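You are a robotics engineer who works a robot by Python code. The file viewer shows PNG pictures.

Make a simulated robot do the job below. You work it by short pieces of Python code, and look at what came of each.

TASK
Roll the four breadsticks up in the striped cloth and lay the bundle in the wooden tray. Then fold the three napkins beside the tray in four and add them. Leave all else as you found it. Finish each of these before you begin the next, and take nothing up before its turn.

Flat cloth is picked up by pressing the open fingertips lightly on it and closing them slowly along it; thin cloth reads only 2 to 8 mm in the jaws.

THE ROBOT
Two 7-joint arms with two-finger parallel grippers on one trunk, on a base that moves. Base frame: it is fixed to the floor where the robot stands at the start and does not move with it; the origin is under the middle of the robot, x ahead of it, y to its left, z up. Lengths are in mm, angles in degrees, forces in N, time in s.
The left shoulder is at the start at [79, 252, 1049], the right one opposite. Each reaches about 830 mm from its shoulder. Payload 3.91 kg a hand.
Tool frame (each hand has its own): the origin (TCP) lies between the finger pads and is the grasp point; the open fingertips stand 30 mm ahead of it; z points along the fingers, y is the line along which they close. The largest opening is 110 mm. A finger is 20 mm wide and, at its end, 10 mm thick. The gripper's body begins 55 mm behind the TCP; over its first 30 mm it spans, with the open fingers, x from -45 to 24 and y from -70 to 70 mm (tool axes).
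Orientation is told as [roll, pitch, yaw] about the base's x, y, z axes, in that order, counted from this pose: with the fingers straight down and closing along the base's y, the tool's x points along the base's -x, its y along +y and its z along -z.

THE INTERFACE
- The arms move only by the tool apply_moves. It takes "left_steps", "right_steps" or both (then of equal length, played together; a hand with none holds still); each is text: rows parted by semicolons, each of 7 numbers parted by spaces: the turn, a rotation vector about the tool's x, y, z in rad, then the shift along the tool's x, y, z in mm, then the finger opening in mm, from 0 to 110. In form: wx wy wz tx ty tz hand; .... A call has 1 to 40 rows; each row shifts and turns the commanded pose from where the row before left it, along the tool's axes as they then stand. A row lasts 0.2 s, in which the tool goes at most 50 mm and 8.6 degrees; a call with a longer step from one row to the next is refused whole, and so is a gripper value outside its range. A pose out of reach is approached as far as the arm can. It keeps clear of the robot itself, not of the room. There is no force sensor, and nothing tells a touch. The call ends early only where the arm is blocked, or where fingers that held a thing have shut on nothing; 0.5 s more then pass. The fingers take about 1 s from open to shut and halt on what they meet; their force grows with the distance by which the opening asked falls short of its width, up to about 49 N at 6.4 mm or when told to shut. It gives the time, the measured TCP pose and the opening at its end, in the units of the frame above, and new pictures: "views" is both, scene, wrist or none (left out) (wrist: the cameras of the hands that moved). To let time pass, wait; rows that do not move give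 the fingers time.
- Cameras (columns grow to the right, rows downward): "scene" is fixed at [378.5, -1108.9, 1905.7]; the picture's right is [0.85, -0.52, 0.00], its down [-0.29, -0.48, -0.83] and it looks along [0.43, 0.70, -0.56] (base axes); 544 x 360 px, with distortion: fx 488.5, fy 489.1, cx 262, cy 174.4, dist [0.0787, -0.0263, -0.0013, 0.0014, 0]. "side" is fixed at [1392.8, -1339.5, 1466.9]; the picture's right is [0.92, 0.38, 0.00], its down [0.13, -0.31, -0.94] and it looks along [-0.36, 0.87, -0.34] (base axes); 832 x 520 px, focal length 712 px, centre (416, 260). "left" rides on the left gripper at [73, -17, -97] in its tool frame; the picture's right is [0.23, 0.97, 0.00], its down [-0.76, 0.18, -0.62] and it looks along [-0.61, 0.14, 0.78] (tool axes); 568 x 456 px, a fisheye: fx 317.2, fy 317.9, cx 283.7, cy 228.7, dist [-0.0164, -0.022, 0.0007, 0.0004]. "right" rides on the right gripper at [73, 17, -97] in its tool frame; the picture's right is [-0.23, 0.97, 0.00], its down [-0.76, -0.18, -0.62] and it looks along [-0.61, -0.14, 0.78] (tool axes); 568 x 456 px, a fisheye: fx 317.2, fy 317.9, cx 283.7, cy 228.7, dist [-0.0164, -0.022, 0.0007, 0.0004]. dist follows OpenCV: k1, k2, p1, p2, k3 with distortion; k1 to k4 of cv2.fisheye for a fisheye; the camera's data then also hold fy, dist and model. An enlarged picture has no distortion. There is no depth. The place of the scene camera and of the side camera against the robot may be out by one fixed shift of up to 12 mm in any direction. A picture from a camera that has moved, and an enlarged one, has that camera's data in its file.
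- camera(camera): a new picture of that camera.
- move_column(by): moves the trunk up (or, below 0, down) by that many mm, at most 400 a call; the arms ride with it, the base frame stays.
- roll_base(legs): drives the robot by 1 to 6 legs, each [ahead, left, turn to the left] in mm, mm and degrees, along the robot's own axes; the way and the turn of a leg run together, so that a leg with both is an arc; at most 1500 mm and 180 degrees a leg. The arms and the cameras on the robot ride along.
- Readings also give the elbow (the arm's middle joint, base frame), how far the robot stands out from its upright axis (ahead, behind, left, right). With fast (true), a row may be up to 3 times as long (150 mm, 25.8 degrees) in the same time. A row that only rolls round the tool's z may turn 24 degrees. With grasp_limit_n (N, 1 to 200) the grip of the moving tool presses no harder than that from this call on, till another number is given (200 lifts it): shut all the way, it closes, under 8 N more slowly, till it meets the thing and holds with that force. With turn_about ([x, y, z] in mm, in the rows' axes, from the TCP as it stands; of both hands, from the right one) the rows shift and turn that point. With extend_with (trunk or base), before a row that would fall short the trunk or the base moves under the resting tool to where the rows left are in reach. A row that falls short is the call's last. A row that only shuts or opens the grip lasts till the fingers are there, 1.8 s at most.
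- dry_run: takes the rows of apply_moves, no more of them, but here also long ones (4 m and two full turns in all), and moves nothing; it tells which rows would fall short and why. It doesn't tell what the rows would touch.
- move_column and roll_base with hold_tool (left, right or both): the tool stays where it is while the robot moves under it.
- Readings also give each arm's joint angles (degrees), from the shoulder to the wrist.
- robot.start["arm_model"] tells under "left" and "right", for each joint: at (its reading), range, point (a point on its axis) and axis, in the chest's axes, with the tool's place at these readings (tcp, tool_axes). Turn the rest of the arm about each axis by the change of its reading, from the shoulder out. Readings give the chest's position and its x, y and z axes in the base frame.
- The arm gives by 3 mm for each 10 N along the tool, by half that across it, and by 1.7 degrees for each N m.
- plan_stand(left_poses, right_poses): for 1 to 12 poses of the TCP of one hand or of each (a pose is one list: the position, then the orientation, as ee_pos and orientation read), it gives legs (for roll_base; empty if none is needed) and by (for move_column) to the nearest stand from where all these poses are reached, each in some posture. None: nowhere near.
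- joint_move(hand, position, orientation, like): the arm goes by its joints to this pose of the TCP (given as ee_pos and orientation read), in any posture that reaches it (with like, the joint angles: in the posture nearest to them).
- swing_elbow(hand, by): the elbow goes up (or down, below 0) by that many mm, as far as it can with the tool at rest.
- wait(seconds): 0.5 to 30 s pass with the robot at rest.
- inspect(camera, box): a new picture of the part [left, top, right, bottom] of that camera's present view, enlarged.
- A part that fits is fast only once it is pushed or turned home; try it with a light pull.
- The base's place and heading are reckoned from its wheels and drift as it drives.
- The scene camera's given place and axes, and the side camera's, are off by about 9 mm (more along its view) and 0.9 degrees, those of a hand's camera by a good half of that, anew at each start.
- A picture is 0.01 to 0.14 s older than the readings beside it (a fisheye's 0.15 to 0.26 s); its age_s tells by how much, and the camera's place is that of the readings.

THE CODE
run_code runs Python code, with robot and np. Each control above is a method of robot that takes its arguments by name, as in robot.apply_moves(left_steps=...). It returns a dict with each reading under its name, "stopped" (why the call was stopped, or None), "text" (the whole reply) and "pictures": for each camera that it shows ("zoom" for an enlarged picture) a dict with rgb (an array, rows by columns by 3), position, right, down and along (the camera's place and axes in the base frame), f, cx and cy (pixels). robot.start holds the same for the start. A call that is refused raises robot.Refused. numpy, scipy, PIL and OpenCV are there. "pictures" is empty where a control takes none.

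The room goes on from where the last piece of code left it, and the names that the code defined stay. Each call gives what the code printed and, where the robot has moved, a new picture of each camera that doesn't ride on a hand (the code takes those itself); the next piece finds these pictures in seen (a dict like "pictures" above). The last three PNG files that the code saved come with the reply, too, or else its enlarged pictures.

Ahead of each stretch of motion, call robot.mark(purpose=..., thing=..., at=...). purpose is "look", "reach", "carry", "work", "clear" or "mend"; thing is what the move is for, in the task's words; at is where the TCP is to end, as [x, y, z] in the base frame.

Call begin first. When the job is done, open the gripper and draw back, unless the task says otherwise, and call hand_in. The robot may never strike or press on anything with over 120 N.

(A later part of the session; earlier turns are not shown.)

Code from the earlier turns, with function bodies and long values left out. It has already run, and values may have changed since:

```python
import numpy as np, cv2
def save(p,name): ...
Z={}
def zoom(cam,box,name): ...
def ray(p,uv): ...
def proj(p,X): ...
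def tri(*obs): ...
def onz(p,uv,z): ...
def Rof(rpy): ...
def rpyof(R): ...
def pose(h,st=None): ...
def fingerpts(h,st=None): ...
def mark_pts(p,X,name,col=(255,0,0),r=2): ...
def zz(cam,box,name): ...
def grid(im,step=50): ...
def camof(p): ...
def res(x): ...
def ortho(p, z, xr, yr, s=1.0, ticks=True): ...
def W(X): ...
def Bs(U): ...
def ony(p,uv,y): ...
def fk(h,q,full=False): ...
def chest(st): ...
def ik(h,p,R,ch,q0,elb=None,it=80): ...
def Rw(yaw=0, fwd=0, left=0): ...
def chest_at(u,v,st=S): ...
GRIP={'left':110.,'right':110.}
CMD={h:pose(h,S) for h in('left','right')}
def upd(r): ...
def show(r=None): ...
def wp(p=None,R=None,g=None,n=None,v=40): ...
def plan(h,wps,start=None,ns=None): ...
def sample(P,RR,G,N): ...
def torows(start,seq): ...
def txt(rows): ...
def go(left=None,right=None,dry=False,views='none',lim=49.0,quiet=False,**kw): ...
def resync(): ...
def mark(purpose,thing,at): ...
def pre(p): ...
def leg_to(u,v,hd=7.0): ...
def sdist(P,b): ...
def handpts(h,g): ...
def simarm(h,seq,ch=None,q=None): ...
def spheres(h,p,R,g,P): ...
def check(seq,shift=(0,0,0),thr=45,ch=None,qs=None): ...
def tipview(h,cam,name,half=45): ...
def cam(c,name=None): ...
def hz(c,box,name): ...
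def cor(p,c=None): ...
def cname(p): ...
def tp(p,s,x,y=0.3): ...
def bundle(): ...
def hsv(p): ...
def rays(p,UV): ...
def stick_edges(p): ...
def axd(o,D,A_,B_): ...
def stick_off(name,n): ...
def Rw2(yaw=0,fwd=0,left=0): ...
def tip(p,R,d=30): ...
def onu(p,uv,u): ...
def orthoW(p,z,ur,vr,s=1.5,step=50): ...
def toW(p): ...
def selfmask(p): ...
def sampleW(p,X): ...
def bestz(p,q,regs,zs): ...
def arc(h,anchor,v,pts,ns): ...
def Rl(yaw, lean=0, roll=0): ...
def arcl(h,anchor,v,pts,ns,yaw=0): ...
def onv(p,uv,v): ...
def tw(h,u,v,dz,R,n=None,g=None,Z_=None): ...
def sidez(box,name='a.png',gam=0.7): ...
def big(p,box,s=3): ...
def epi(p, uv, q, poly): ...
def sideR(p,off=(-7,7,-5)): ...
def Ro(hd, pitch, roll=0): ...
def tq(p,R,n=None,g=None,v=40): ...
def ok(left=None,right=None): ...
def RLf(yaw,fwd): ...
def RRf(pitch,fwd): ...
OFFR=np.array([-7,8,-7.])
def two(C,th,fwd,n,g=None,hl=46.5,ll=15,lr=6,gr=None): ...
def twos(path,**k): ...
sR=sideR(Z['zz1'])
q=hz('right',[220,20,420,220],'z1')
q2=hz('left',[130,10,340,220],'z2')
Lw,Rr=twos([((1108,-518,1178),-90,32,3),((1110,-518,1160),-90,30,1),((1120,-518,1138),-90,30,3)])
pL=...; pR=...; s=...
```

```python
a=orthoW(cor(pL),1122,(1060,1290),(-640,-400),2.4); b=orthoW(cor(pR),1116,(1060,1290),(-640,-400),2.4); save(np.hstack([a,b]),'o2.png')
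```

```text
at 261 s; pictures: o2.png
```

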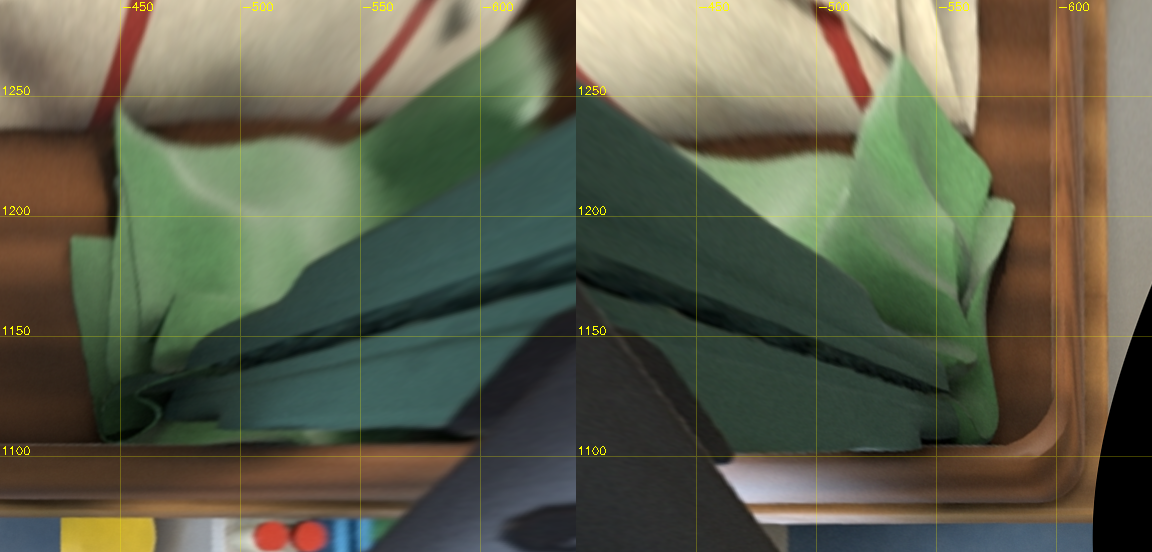

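```python
GRIP['left']=0; GRIP['right']=0
Lw,Rr=twos([((1118,-518,1156),-91,29,2),((1099,-518,1167),-97,30,3)])
L2,R2=twos([((1099,-518,1168),-97,30,2,14),((1096,-518,1196),-96,24,2,16),((1128,-518,1200),-92,12,2,16)])
if ok(Lw+L2,Rr+R2):
    mark('work','green napkin',Lw[-1]['p']); go(left=Lw,right=Rr)
    GRIP['left']=3; GRIP['right']=3
    mark('clear','green napkin',L2[-1]['p']); go(left=L2,right=R2)
    pL=cam('left','gl9'); pR=cam('right','gr9'); s=sidez([490,190,700,320],'a.png')
```

```text
dry 11 rows: every row is in reach
left maxerr 0.5 end q [106.  -0. -75.  57.  88. -89. -36.] elb [ 906. -181. 1317.] {'shelf/finger': (29, 0), 'trayF/finger': (11, 6)}
right maxerr 0.5 end q [106.  30. -77.  83. -91.  96. 144.] elb [ 878. -798. 1310.] {'shelf/finger': (24, 0), 'trayF/finger': (0, 3), 'trayR/finger': (42, 0)}
between arms (26, 0, 'body', 'body')
5 rows
left tcp [1090.6 -464.6 1194.6] z [ 45. -25. -85.] y [ 86. -12.  49.] w 2.7 elb [ 910.1 -128.9 1296. ] q [103.   9. -80.  86.  72. -80. -24.] err [ 1.1 -0.5 -0.4]
right tcp [1072.5 -560.3 1181.9] z [ 51.  10. -85.] y [-86.  12. -50.] w 1.6 elb [ 848.3 -853.6 1283. ] q [ 101.   42.  -80.  111. -109.   84.  165.] err [-0.  -0.9 -1.3]
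t 262.1 chest [ 559.9 -403.2 1261.7] 7.3 col [-512.0, 2.0]
6 rows
left tcp [1124.5 -463.8 1227.5] z [ 19. -26. -95.] y [98. -3. 20.] w 16.5 elb [ 907.4 -182.8 1313. ] q [105.  -1. -73.  56.  86. -89. -36.] err [ 1.4 -0.  -1.1]
right tcp [1113.7 -560.3 1221. ] z [ 21.  11. -97.] y [-98.   3. -21.] w 16.9 elb [ 878.2 -799.9 1309. ] q [106.  31. -77.  83. -91.  95. 144.] err [-0.2 -0.7 -1. ]
t 264.4 chest [ 560.3 -403.2 1261.6] 7.3 col [-512.0, 2.0]
at 264 s; pictures: scene, side, gl9.png, gr9.png, a.png
```

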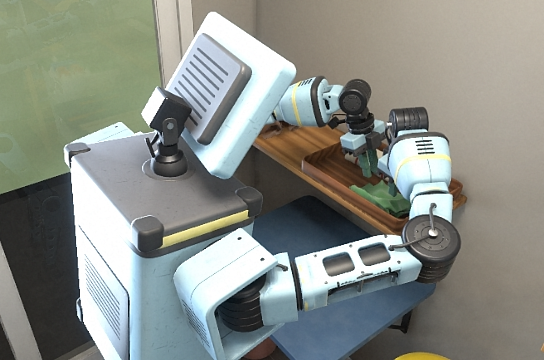

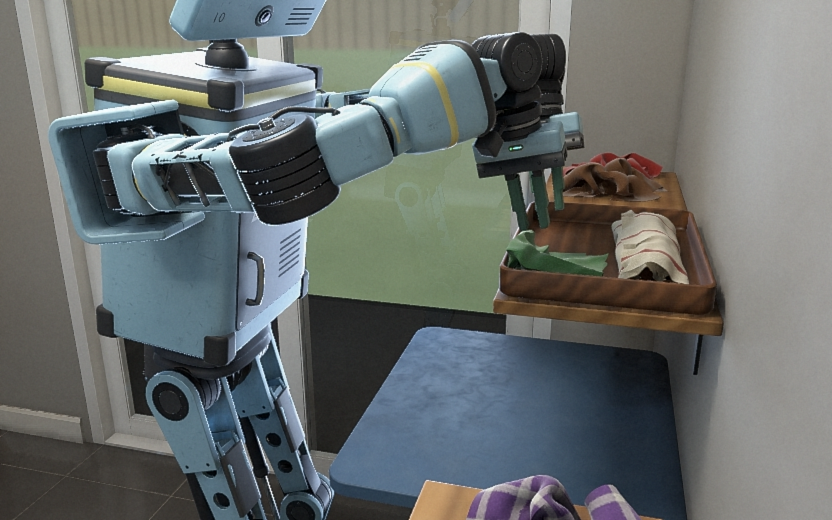

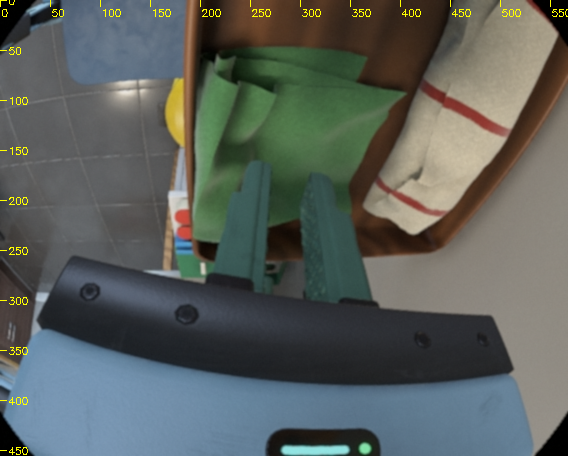

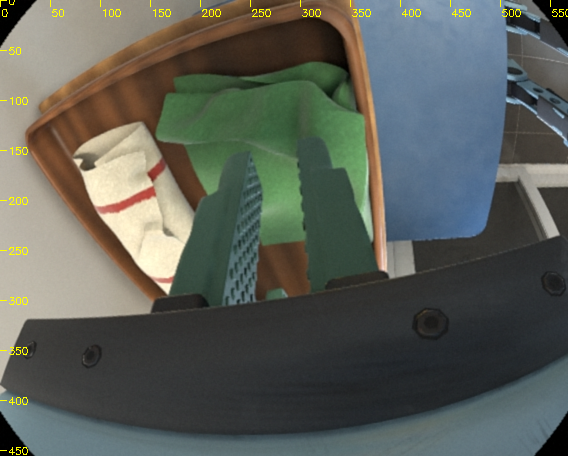

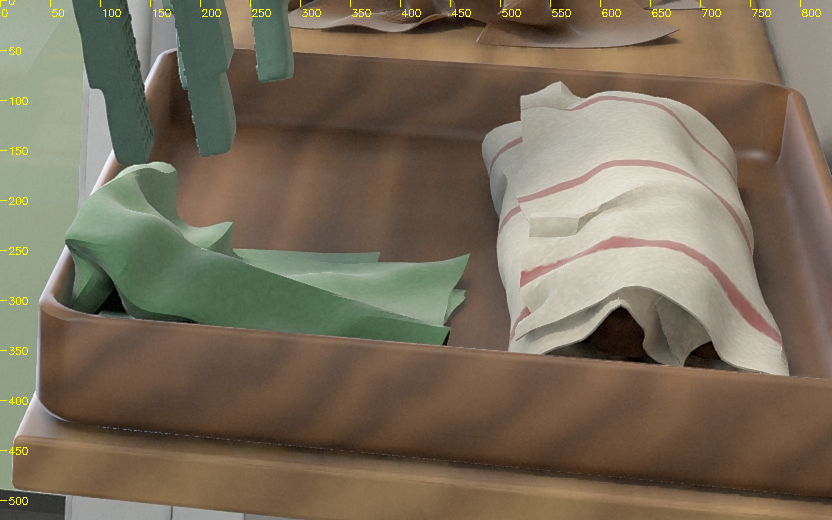

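```python
a=orthoW(cor(pL),1124,(1060,1290),(-640,-400),2.4); b=orthoW(cor(pR),1118,(1060,1290),(-640,-400),2.4); save(np.hstack([a,b]),'o2.png')
q=hz('left',[180,30,420,250],'z2'); save(grid(q['rgb']),'c.png'); q=hz('right',[150,40,390,260],'z1'); save(grid(q['rgb']),'b.png')
```

```text
at 264 s; pictures: o2.png, c.png, b.png
```

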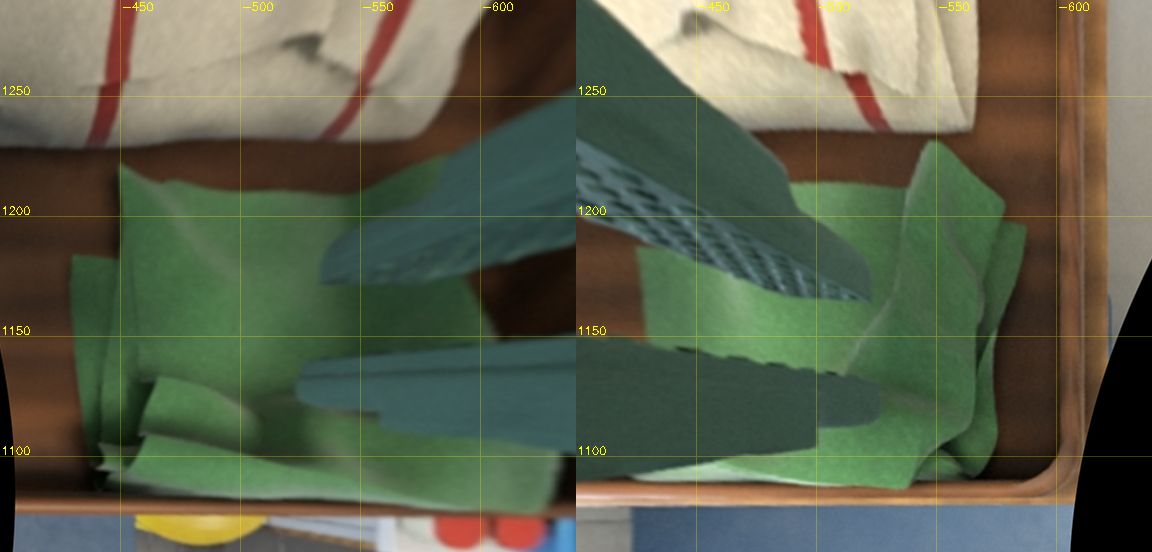

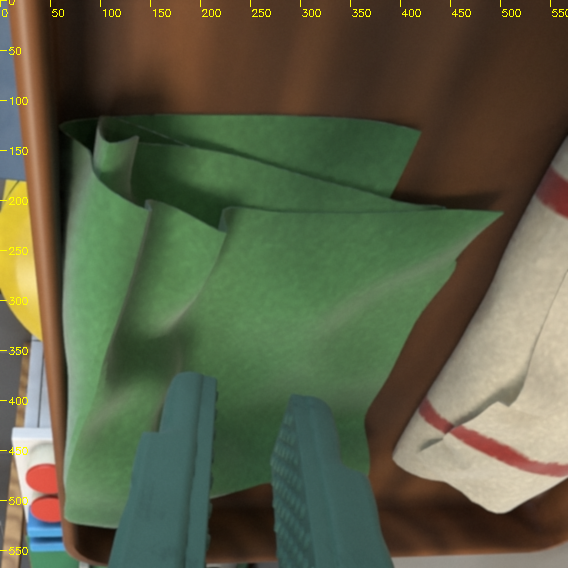

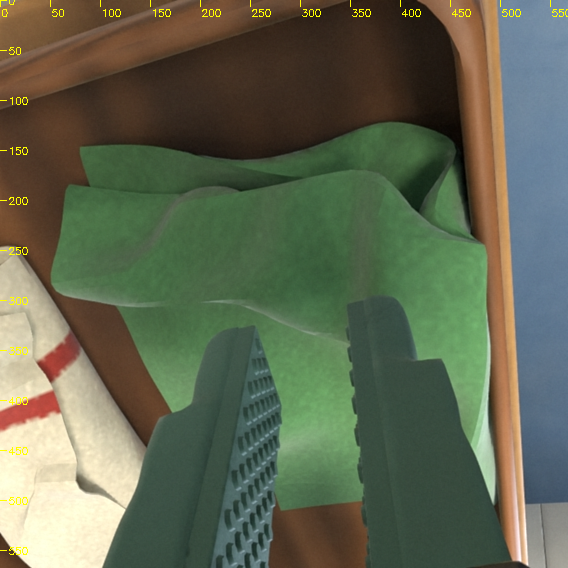

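```python
GRIP['left']=16; GRIP['right']=16
Lw,Rr=twos([((1158,-514,1168),-87,15,3,3),((1166,-513,1137),-86,16,2,0),((1167,-513,1127),-86,16,2,0)])
if ok(Lw,Rr):
    mark('work','green napkin',Lw[-1]['p']); go(left=Lw,right=Rr)
```

```text
dry 7 rows: every row is in reach
left maxerr 0.4 end q [ 99.   1. -78.  59.  79. -79. -31.] elb [ 913. -172. 1273.] {'shelf/finger': (8, 6), 'trayF/body': (30, 6)}
right maxerr 0.4 end q [ 99.  28. -81.  78. -98.  86. 135.] elb [ 888. -786. 1276.] {'trayF/finger': (42, 0), 'shelf/finger': (6, 6), 'trayF/body': (32, 6), 'trayR/finger': (44, 5), 'trayR/body': (38, 6)}
between arms (26, 1, 'body', 'body')
7 rows
left tcp [1154.9 -458.3 1156.3] z [ 28. -27. -92.] y [96.  7. 27.] w 0.0 elb [ 912.  -171.3 1275. ] q [ 99.   1. -78.  59.  80. -79. -31.] err [0.3 0.7 2.7]
right tcp [1154.8 -555.3 1148.2] z [ 26.  10. -96.] y [-96.  -7. -27.] w 0.0 elb [ 887.8 -786.1 1274.1] q [ 99.  28. -80.  78. -98.  86. 135.] err [-1.  -0.8 -1.7]
t 266.2 chest [ 559.3 -403.4 1261.3] 7.3 col [-512.0, 2.0]
at 266 s; pictures: scene, side
```

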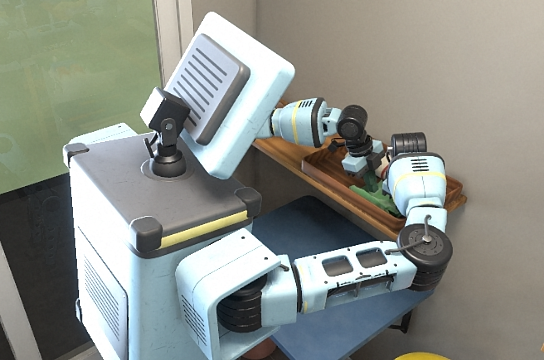

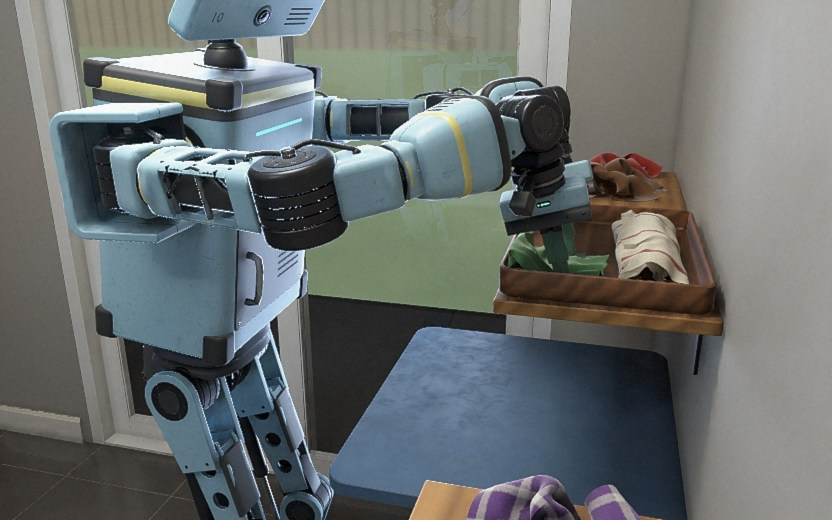

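```python
pl,Rl_=W(CMD['left'][0]),CMD['left'][1]; pr,Rr_=W(CMD['right'][0]),CMD['right'][1]
Lw=[wp(pl+(0,0,1),Rl_,0,1),wp(pl+(34,-3,1),Rl_,0,5)]; Rr=[wp(pr+(0,0,-3),Rr_,0,1),wp(pr+(28,-3,-3),Rr_,0,5)]
if ok(Lw,Rr):
    go(left=Lw,right=Rr)
    pL=cam('left','gl9'); pR=cam('right','gr9'); s=sidez([490,190,700,320],'a.png')
```

```text
dry 6 rows: every row is in reach
left maxerr 0.2 end q [100.  -6. -78.  42.  81. -78. -41.] elb [ 906. -211. 1280.] {'shelf/finger': (9, 0), 'trayF/body': (30, 3)}
right maxerr 0.3 end q [ 99.  25. -81.  69. -98.  85. 129.] elb [ 895. -766. 1275.] {'shelf/finger': (3, 5), 'trayF/body': (28, 2), 'trayR/body': (34, 5), 'trayR/finger': (41, 5)}
between arms (28, 2, 'body', 'body')
6 rows
left tcp [1188.4 -461.8 1155.4] z [ 28. -25. -93.] y [96.  7. 27.] w 0.0 elb [ 906.8 -212.9 1280.1] q [100.  -6. -77.  42.  80. -78. -41.] err [-0.2  0.2  0.8]
right tcp [1182.8 -558.  1147.4] z [ 26.  10. -96.] y [-96.  -7. -27.] w 0.0 elb [ 896.6 -766.1 1275. ] q [100.  25. -80.  68. -98.  85. 129.] err [-1.1 -0.6  0.5]
t 268.1 chest [ 559.4 -403.3 1261.1] 7.4 col [-512.0, 2.0]
at 268 s; pictures: scene, side, gl9.png, gr9.png, a.png
```

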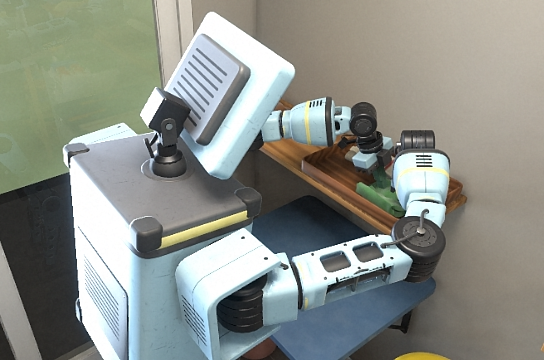

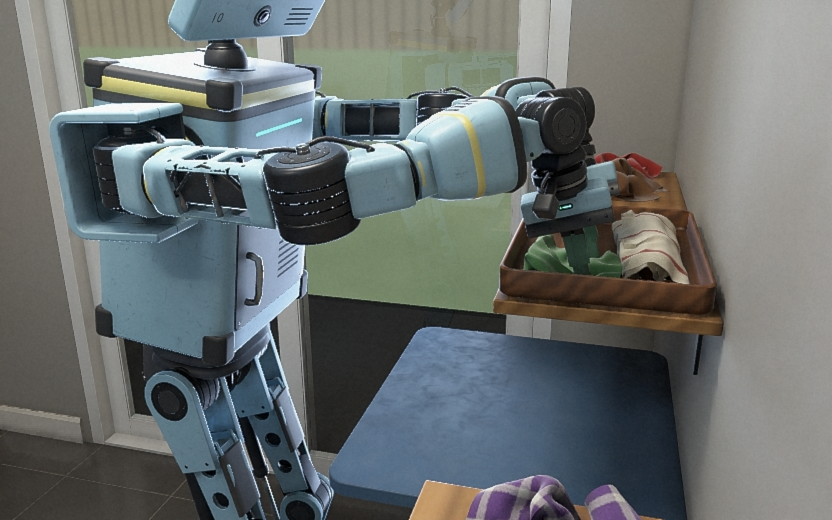

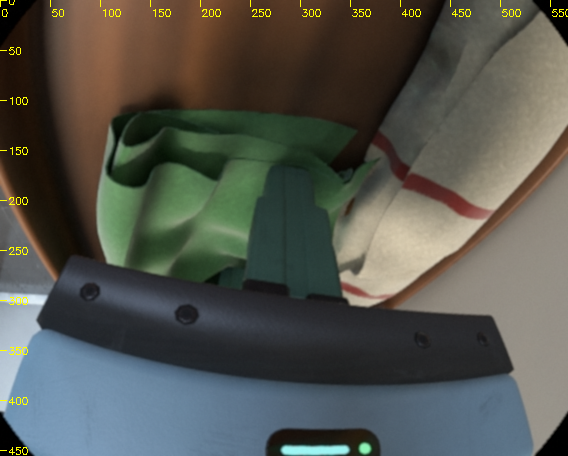

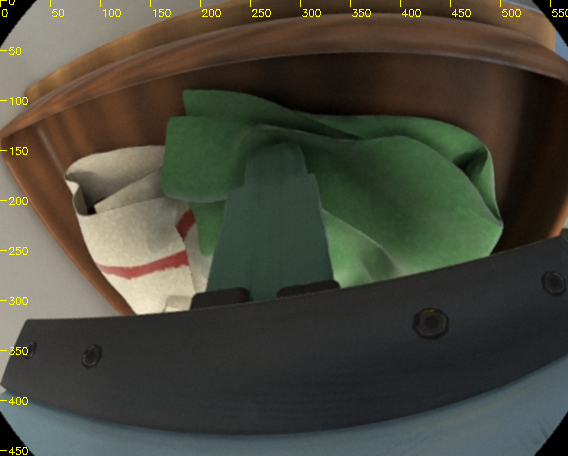

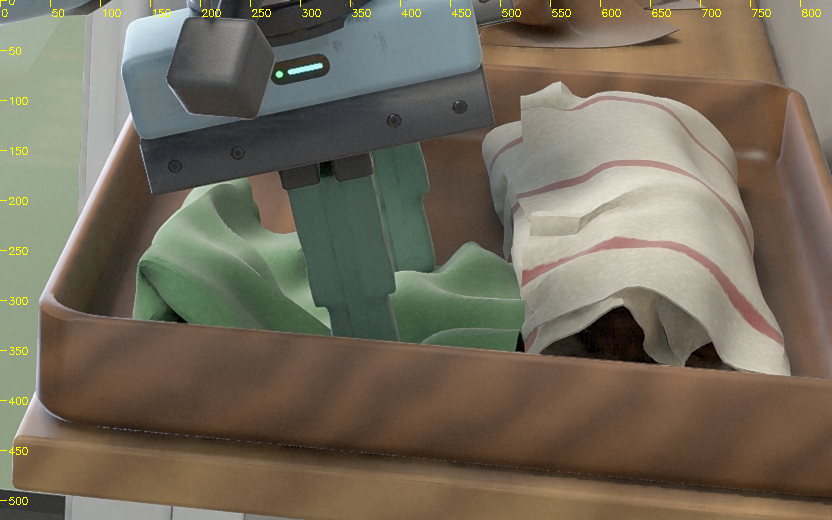

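```python
Lw,Rr=twos([((1196,-516,1150),-88,16,2,0),((1165,-516,1172),-89,16,2,0),((1140,-514,1162),-90,15,1,0),((1135,-513,1138),-90,14,2,0),((1134,-513,1128.5),-90,14,2,0)],hl=45)
for w in Rr: w['p']=w['p']+np.array([0,0,-3.5])
if ok(Lw,Rr):
    mark('work','green napkin',Lw[-1]['p']); go(left=Lw,right=Rr)
    pL=cam('left','gl9'); pR=cam('right','gr9'); s=sidez([490,190,700,320],'a.png')
```

```text
dry 9 rows: every row is in reach
left maxerr 0.2 end q [ 99.   3. -77.  65.  81. -82. -31.] elb [ 912. -161. 1272.] {'shelf/finger': (11, 8), 'trayF/body': (42, 8), 'trayF/finger': (23, 8)}
right maxerr 0.5 end q [ 99.  32. -80.  87. -97.  88. 144.] elb [ 879. -804. 1272.] {'shelf/finger': (3, 8), 'trayF/body': (41, 8), 'trayR/body': (44, 0), 'trayR/finger': (43, 0), 'trayF/finger': (16, 8)}
between arms (25, 2, 'body', 'body')
9 rows
left tcp [1126.8 -459.8 1157.2] z [ 24. -26. -94.] y [97.  0. 25.] w 0.0 elb [ 913.3 -159.3 1274. ] q [ 99.   3. -78.  66.  81. -82. -30.] err [0.5 0.4 0.8]
right tcp [1120.1 -553.3 1147.7] z [ 24.  10. -96.] y [-97.  -0. -25.] w 0.0 elb [ 878.3 -805.9 1273.9] q [ 99.  32. -81.  87. -97.  87. 144.] err [-0.4 -0.2  0.6]
t 270.2 chest [ 559.8 -403.3 1261.3] 7.3 col [-512.0, 2.0]
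at 270 s; pictures: scene, side, gl9.png, gr9.png, a.png
```

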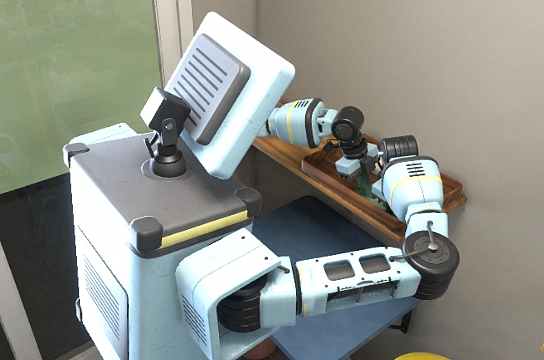

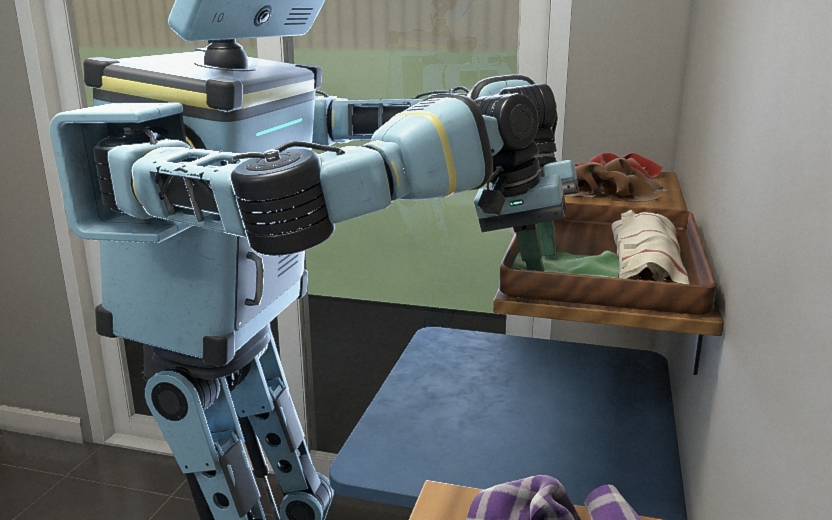

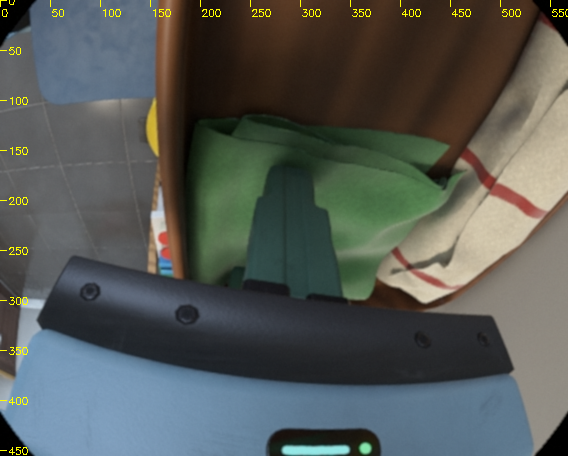

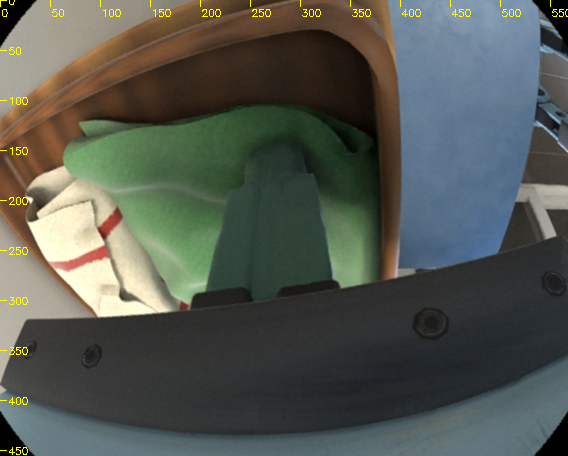

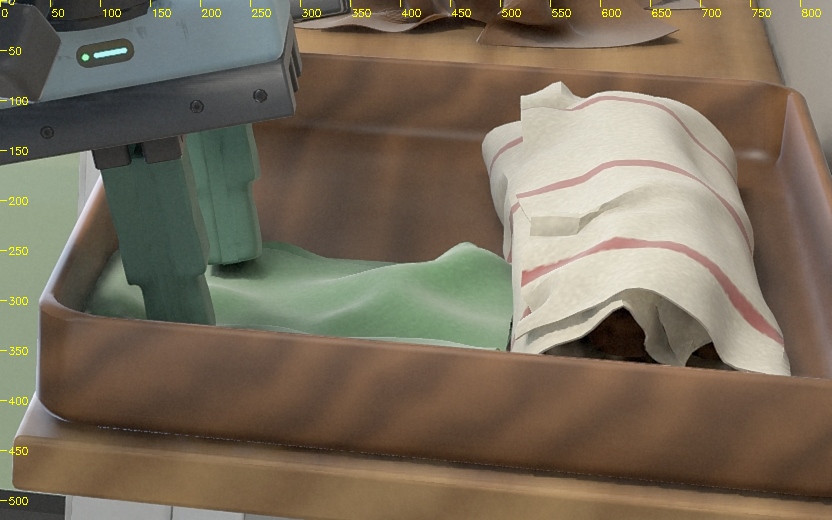

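```python
s=sidez([545,140,685,215],'a.png'); p=zz('scene',[245,95,325,150],'sc'); save(grid(p['rgb']),'b.png')
```

```text
at 270 s; pictures: a.png, b.png
```

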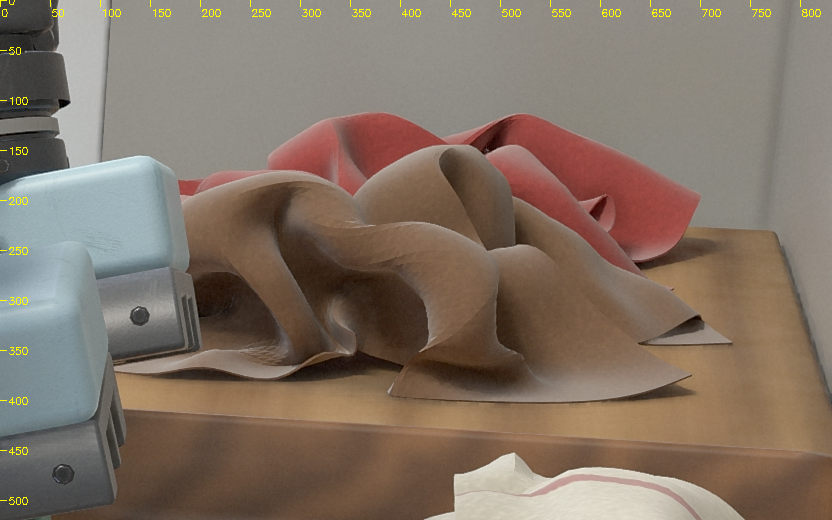

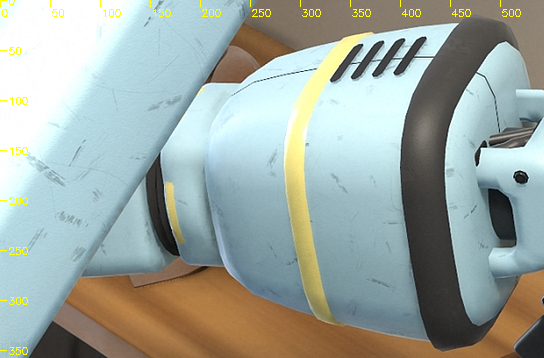

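```python
print(W(onz(s,(113,371),1117)),W(onz(s,(692,376),1117)),W(onz(s,(732,344),1117)),W(onz(s,(389,396),1117)))
l0,r0=two((1132,-513,1190),-90,14,2,0,hl=48)
Lw=[l0, tq((1118,-385,1225),Rl(-60,12),5,10), tq((1100,-230,1235),Rl(-15,12),6,27), tq((1095,-125,1222),Rl(12,10),6,34), tq((1098,-100,1205),Rl(22,8),5,34)]
Rr=[r0, tq((1075,-570,1215),Rl(-232,0),5,10), tq((995,-560,1200),Rl(-183,-8),6,20), tq((935,-520,1120),Ro(42,55),7,28), tq((920,-470,1045),Ro(66,28),6,28)]
ok(Lw,Rr)
```

```text
[1132.5  -52.6 1117. ] [1325.1   -6.1 1117. ] [1341.3   46.3 1117. ] [1224.8  -62.7 1117. ]
dry 26 rows: right hand would fall short: row 22 (row 22: joint 4 at its end (1 is at the shoulder); short by 8.0 mm and 3.0 degrees; another posture of the arm reaches the last pose; with extend_with the robot looks for a place from which the rows are in reach)
left maxerr 0.5 end q [ 107.   43.  -76.   83.   87. -108.   61.] elb [ 836.   56. 1309.] {'trayF/finger': (36, 0)}
right maxerr 4.7 end q [  71.   63.  -86.  139. -134.   26.   24.] elb [ 741. -938. 1182.] {'shelf/finger': (42, 0), 'trayF/finger': (29, 0)}
between arms (26, 0, 'body', 'body')
at 270 s; pictures: scene, side
```

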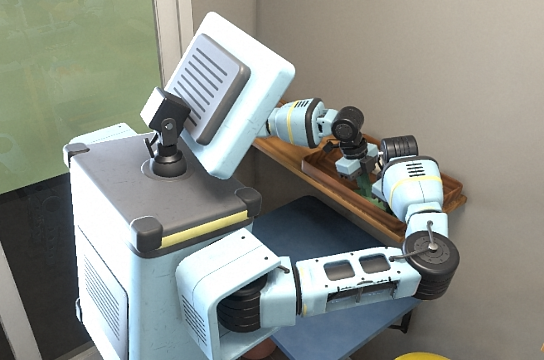

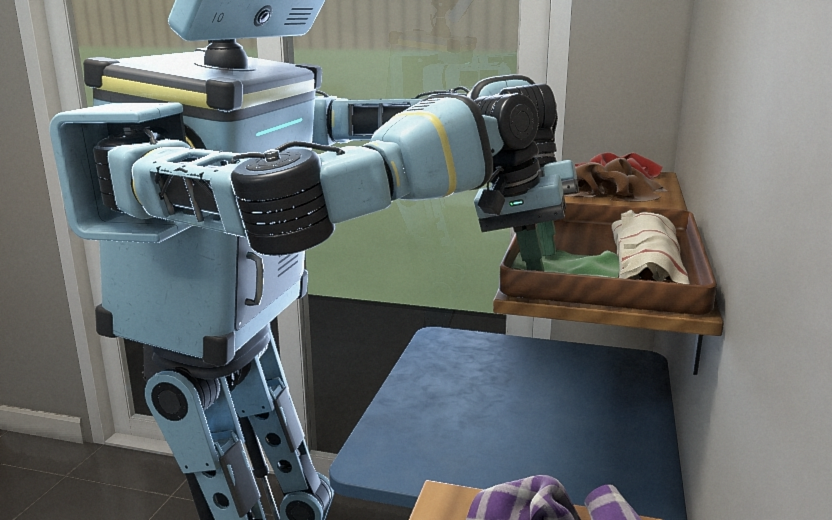

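```python
Lw=[l0, tq((1120,-385,1225),Rl(-60,12),5,10), tq((1104,-215,1238),Rl(-15,14),6,27), tq((1104,-95,1222),Rl(12,13),6,34), tq((1112,-62,1200),Rl(22,10),5,34)]
Rr=[r0, tq((1075,-570,1215),Rl(-232,0),5,10), tq((995,-560,1200),Rl(-178,-8),6,20), tq((960,-520,1120),Ro(62,58),7,28), tq((940,-475,1040),Ro(70,28),6,28)]
if ok(Lw,Rr):
    mark('reach','brown napkin',Lw[-1]['p']); go(left=Lw,right=Rr)
    pL=cam('left','bl1'); s=sidez([490,140,700,320],'a.png'); save(orthoW(cor(pL),1118,(1060,1360),(-130,260),2.2),'o1.png')
```

```text
dry 28 rows: every row is in reach
left maxerr 0.4 end q [ 106.   46.  -76.   81.   84. -106.   55.] elb [ 827.   67. 1304.] {'trayF/finger': (36, 0)}
right maxerr 0.5 end q [  60.   61.  -72.  132. -110.   28.   -4.] elb [ 734. -933. 1154.] {'shelf/finger': (42, 0), 'trayF/finger': (29, 0)}
between arms (26, 0, 'body', 'body')
28 rows
left tcp [1108.7  -64.1 1228.3] z [ 16.   7. -98.] y [-37.  93.   0.] w 34.0 elb [ 827.3   67.5 1307.9] q [ 107.   46.  -78.   80.   85. -105.   55.] err [ 1.5 -0.1 -1.2]
right tcp [ 930.7 -500.5 1052.5] z [ 31.  83. -47.] y [ 94. -34.   0.] w 27.8 elb [ 743.6 -935.6 1177.2] q [  70.   62.  -83.  132. -113.   24.    1.] err [-0.2 -0.6 -1.6]
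t 276.3 chest [ 560.8 -403.3 1260.7] 7.5 col [-512.0, 2.0]
at 276 s; pictures: scene, side, bl1.png, a.png, o1.png
```

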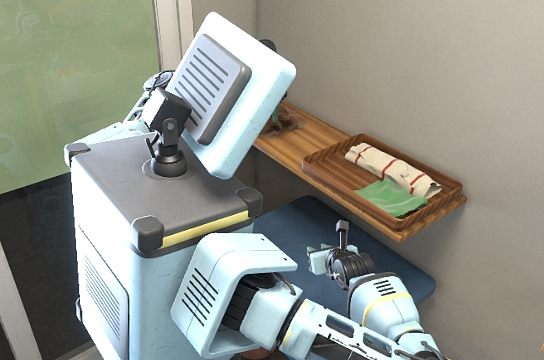

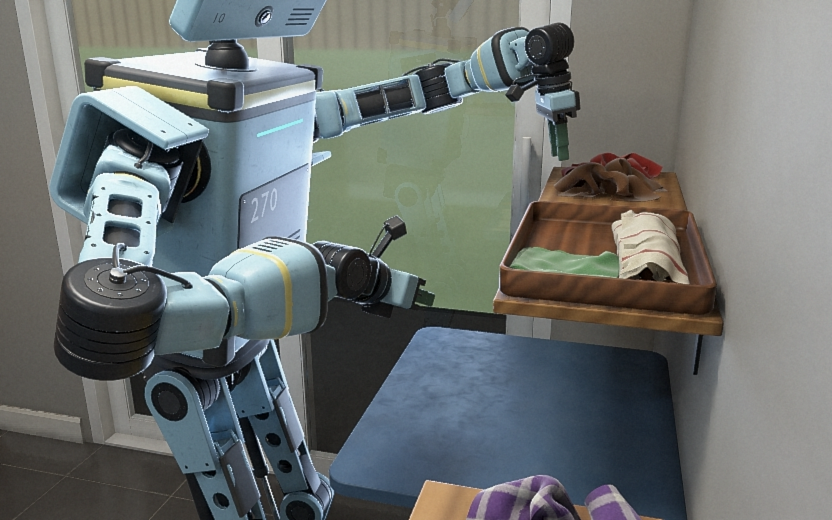

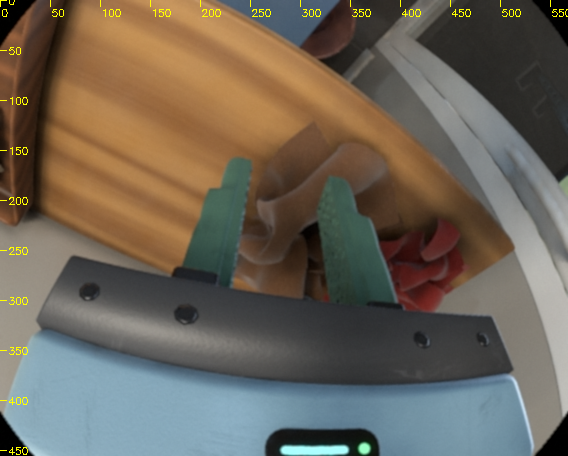

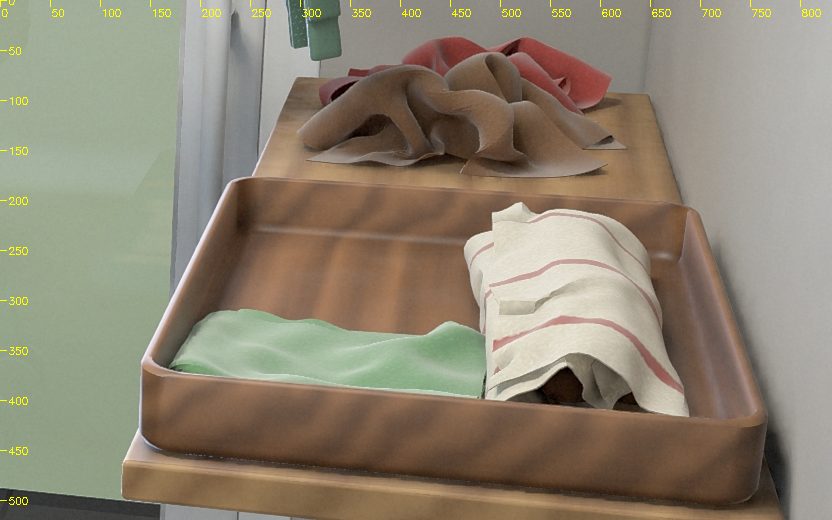

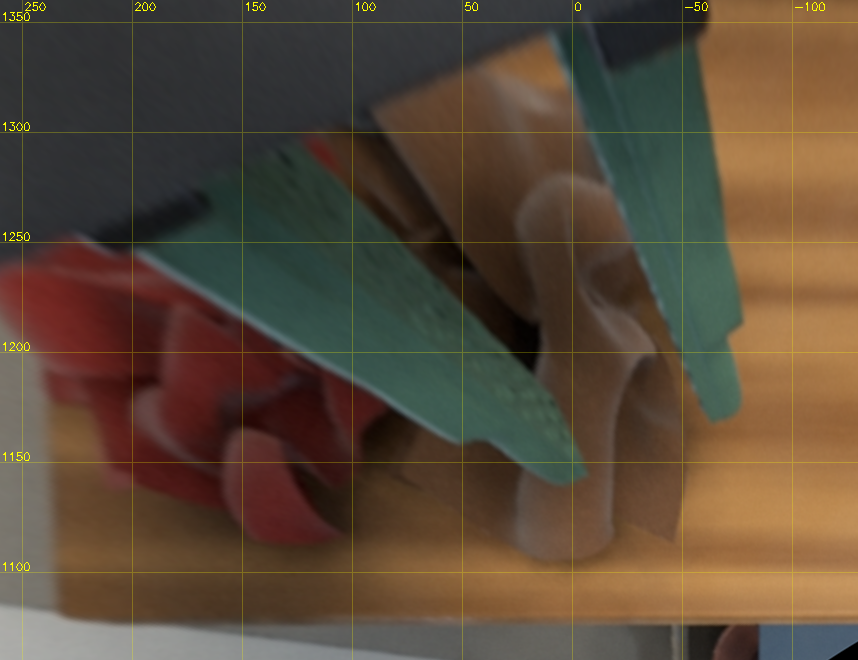

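```python
q=hz('left',[240,105,420,285],'bl1z'); im=np.clip((q['rgb']/255.)**0.8*300,0,255).astype(np.uint8); save(grid(im),'b.png')
s=sidez([550,155,630,210],'a.png'); save(orthoW(cor(q),1118,(1085,1235),(-90,110),4.2),'o1.png')
```

```text
at 276 s; pictures: b.png, a.png, o1.png
```

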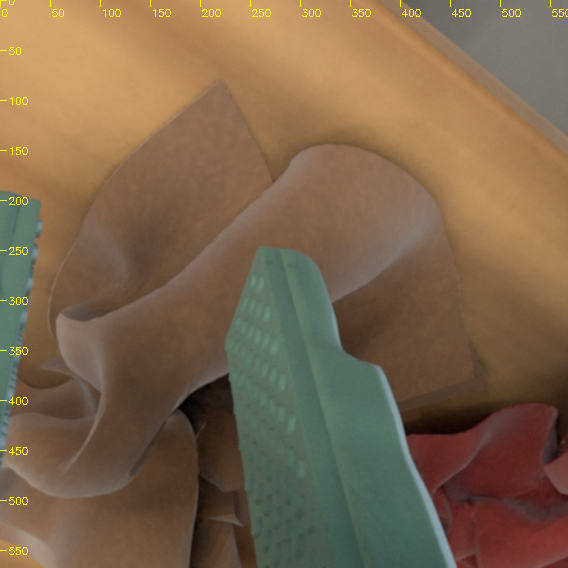

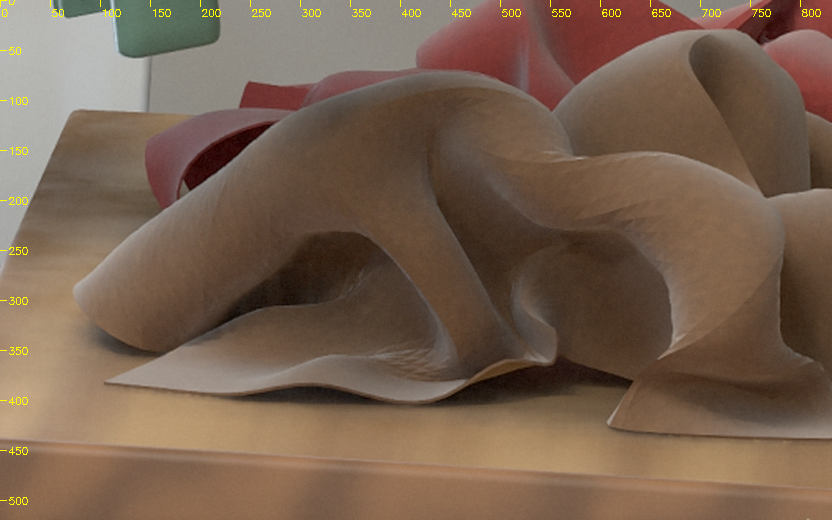

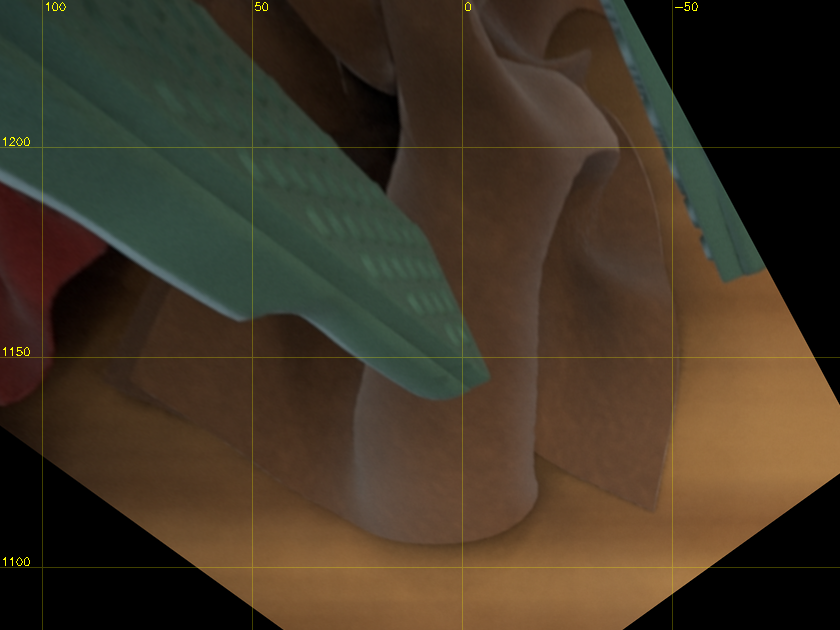

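```python
X,e=tri((s,(106,383)),(cor(q),(220,80))); print(W(X),e)
RP=Rl(84,8)
Lw=[tq((1130,-56,1178),Rl(55,9),4,35), tq((1143,-44,1145),RP,4,35)]
if ok(Lw):
    mark('reach','brown napkin',tip((1142,-40,1116),RP)); go(left=Lw)
    pL=cam('left','bl2'); s=sidez([540,145,630,210],'a.png'); save(orthoW(cor(pL),1118,(1085,1235),(-100,60),4.2),'o1.png')
```

```text
[1116.7  -43.7 1114.5] [1.6, 1.6]
dry 8 rows: every row is in reach
left maxerr 0.4 end q [ 103.   38.  -81.   64.   81. -106.  108.] elb [ 858.   31. 1291.] {'shelf/finger': (32, 7)}
between arms (410, 4, 'cam', 'finger')
8 rows
left tcp [1143.4  -48.6 1173.1] z [  1.  14. -99.] y [-99.  10.   1.] w 34.0 elb [ 859.7   27.5 1289.9] q [ 102.   37.  -80.   63.   80. -107.  108.] err [ 0.8 -0.5 -1.6]
right tcp [ 930.5 -500.5 1052.7] z [ 31.  83. -47.] y [ 94. -34.   0.] w 27.8 elb [ 743.4 -935.4 1177.9] q [  70.   62.  -83.  132. -112.   24.    1.] err [-0.4 -0.6 -1.4]
t 278.3 chest [ 559.9 -403.3 1261.3] 7.3 col [-512.0, 2.0]
at 278 s; pictures: scene, side, bl2.png, a.png, o1.png
```

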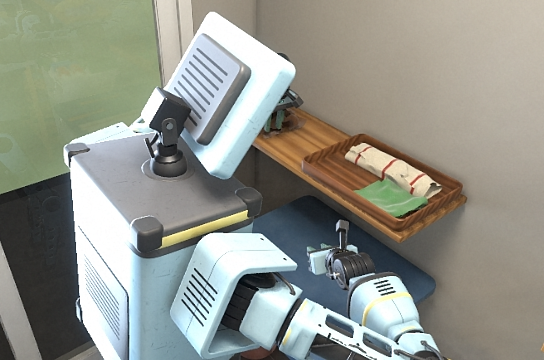

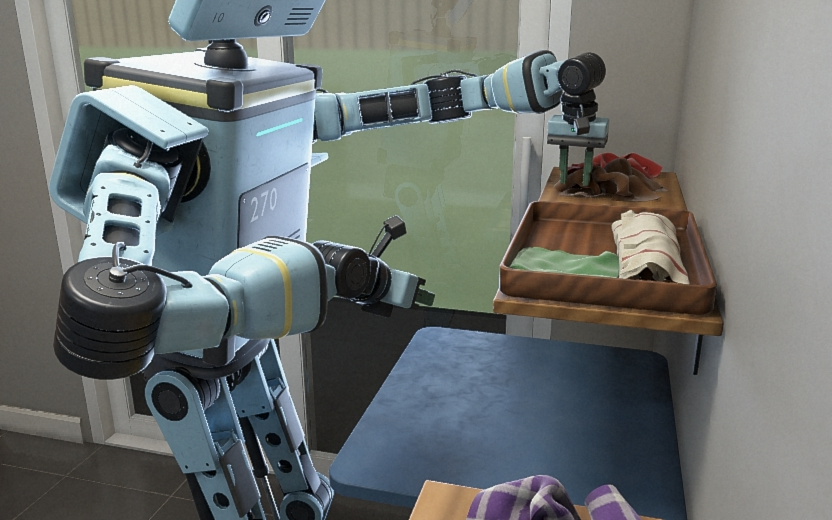

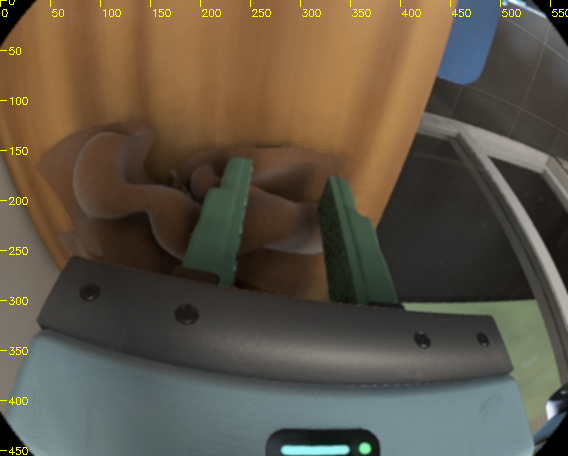

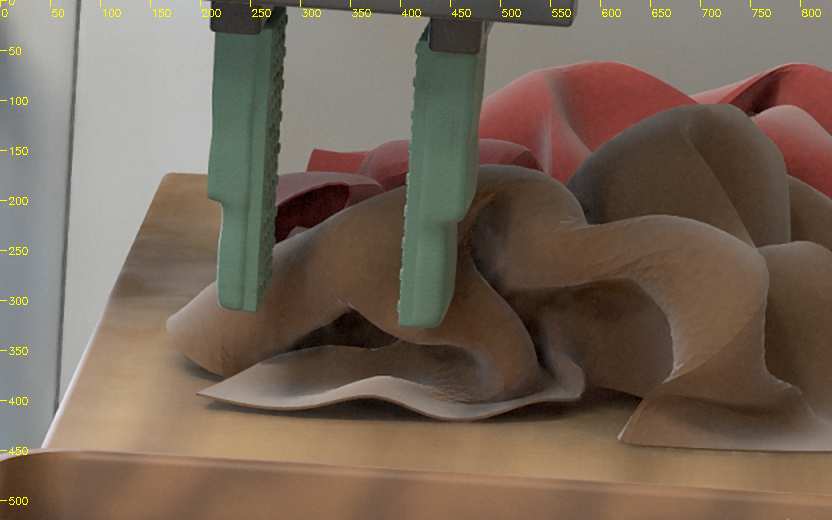

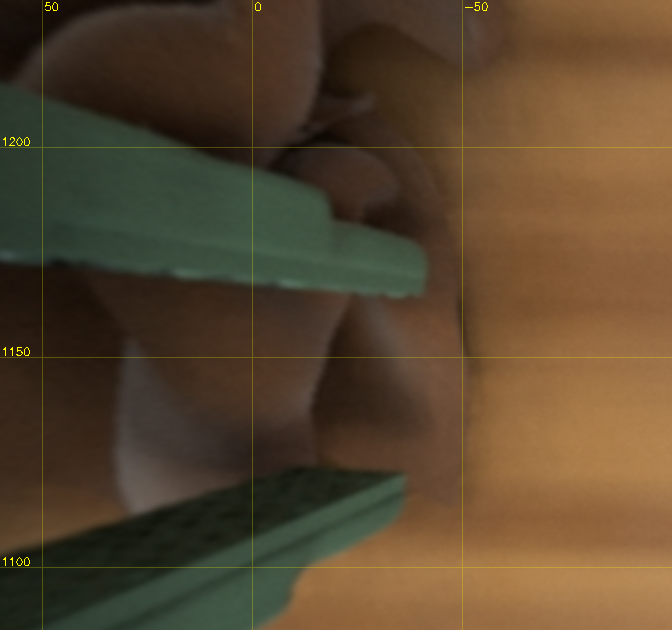

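```python
Lw=[tq((1143.5,-46,1127),RP,2,35), tq((1143.5,-42.5,1116),RP,2,35)]
go(left=Lw)
pL=cam('left','bl2'); s=sidez([540,155,630,210],'a.png'); q=hz('left',[190,110,390,260],'z1'); save(grid(np.clip((q['rgb']/255.)**0.7*330,0,255).astype(np.uint8)),'b.png')
```

```text
4 rows
left tcp [1143.8  -47.9 1146.8] z [  1.  14. -99.] y [-99.  11.   0.] w 33.9 elb [ 858.2   32.8 1276. ] q [ 100.   38.  -80.   65.   79. -104.  108.] err [ 0.7 -1.2  1.1]
right tcp [ 930.2 -501.1 1052.9] z [ 31.  83. -47.] y [ 94. -34.   0.] w 27.8 elb [ 743.4 -935.4 1177.9] q [  70.   62.  -83.  132. -112.   24.    1.] err [-0.8 -1.2 -1.2]
t 279.5 chest [ 559.5 -403.7 1261.4] 7.3 col [-512.0, 2.0]
at 280 s; pictures: scene, side, bl2.png, a.png, b.png
```

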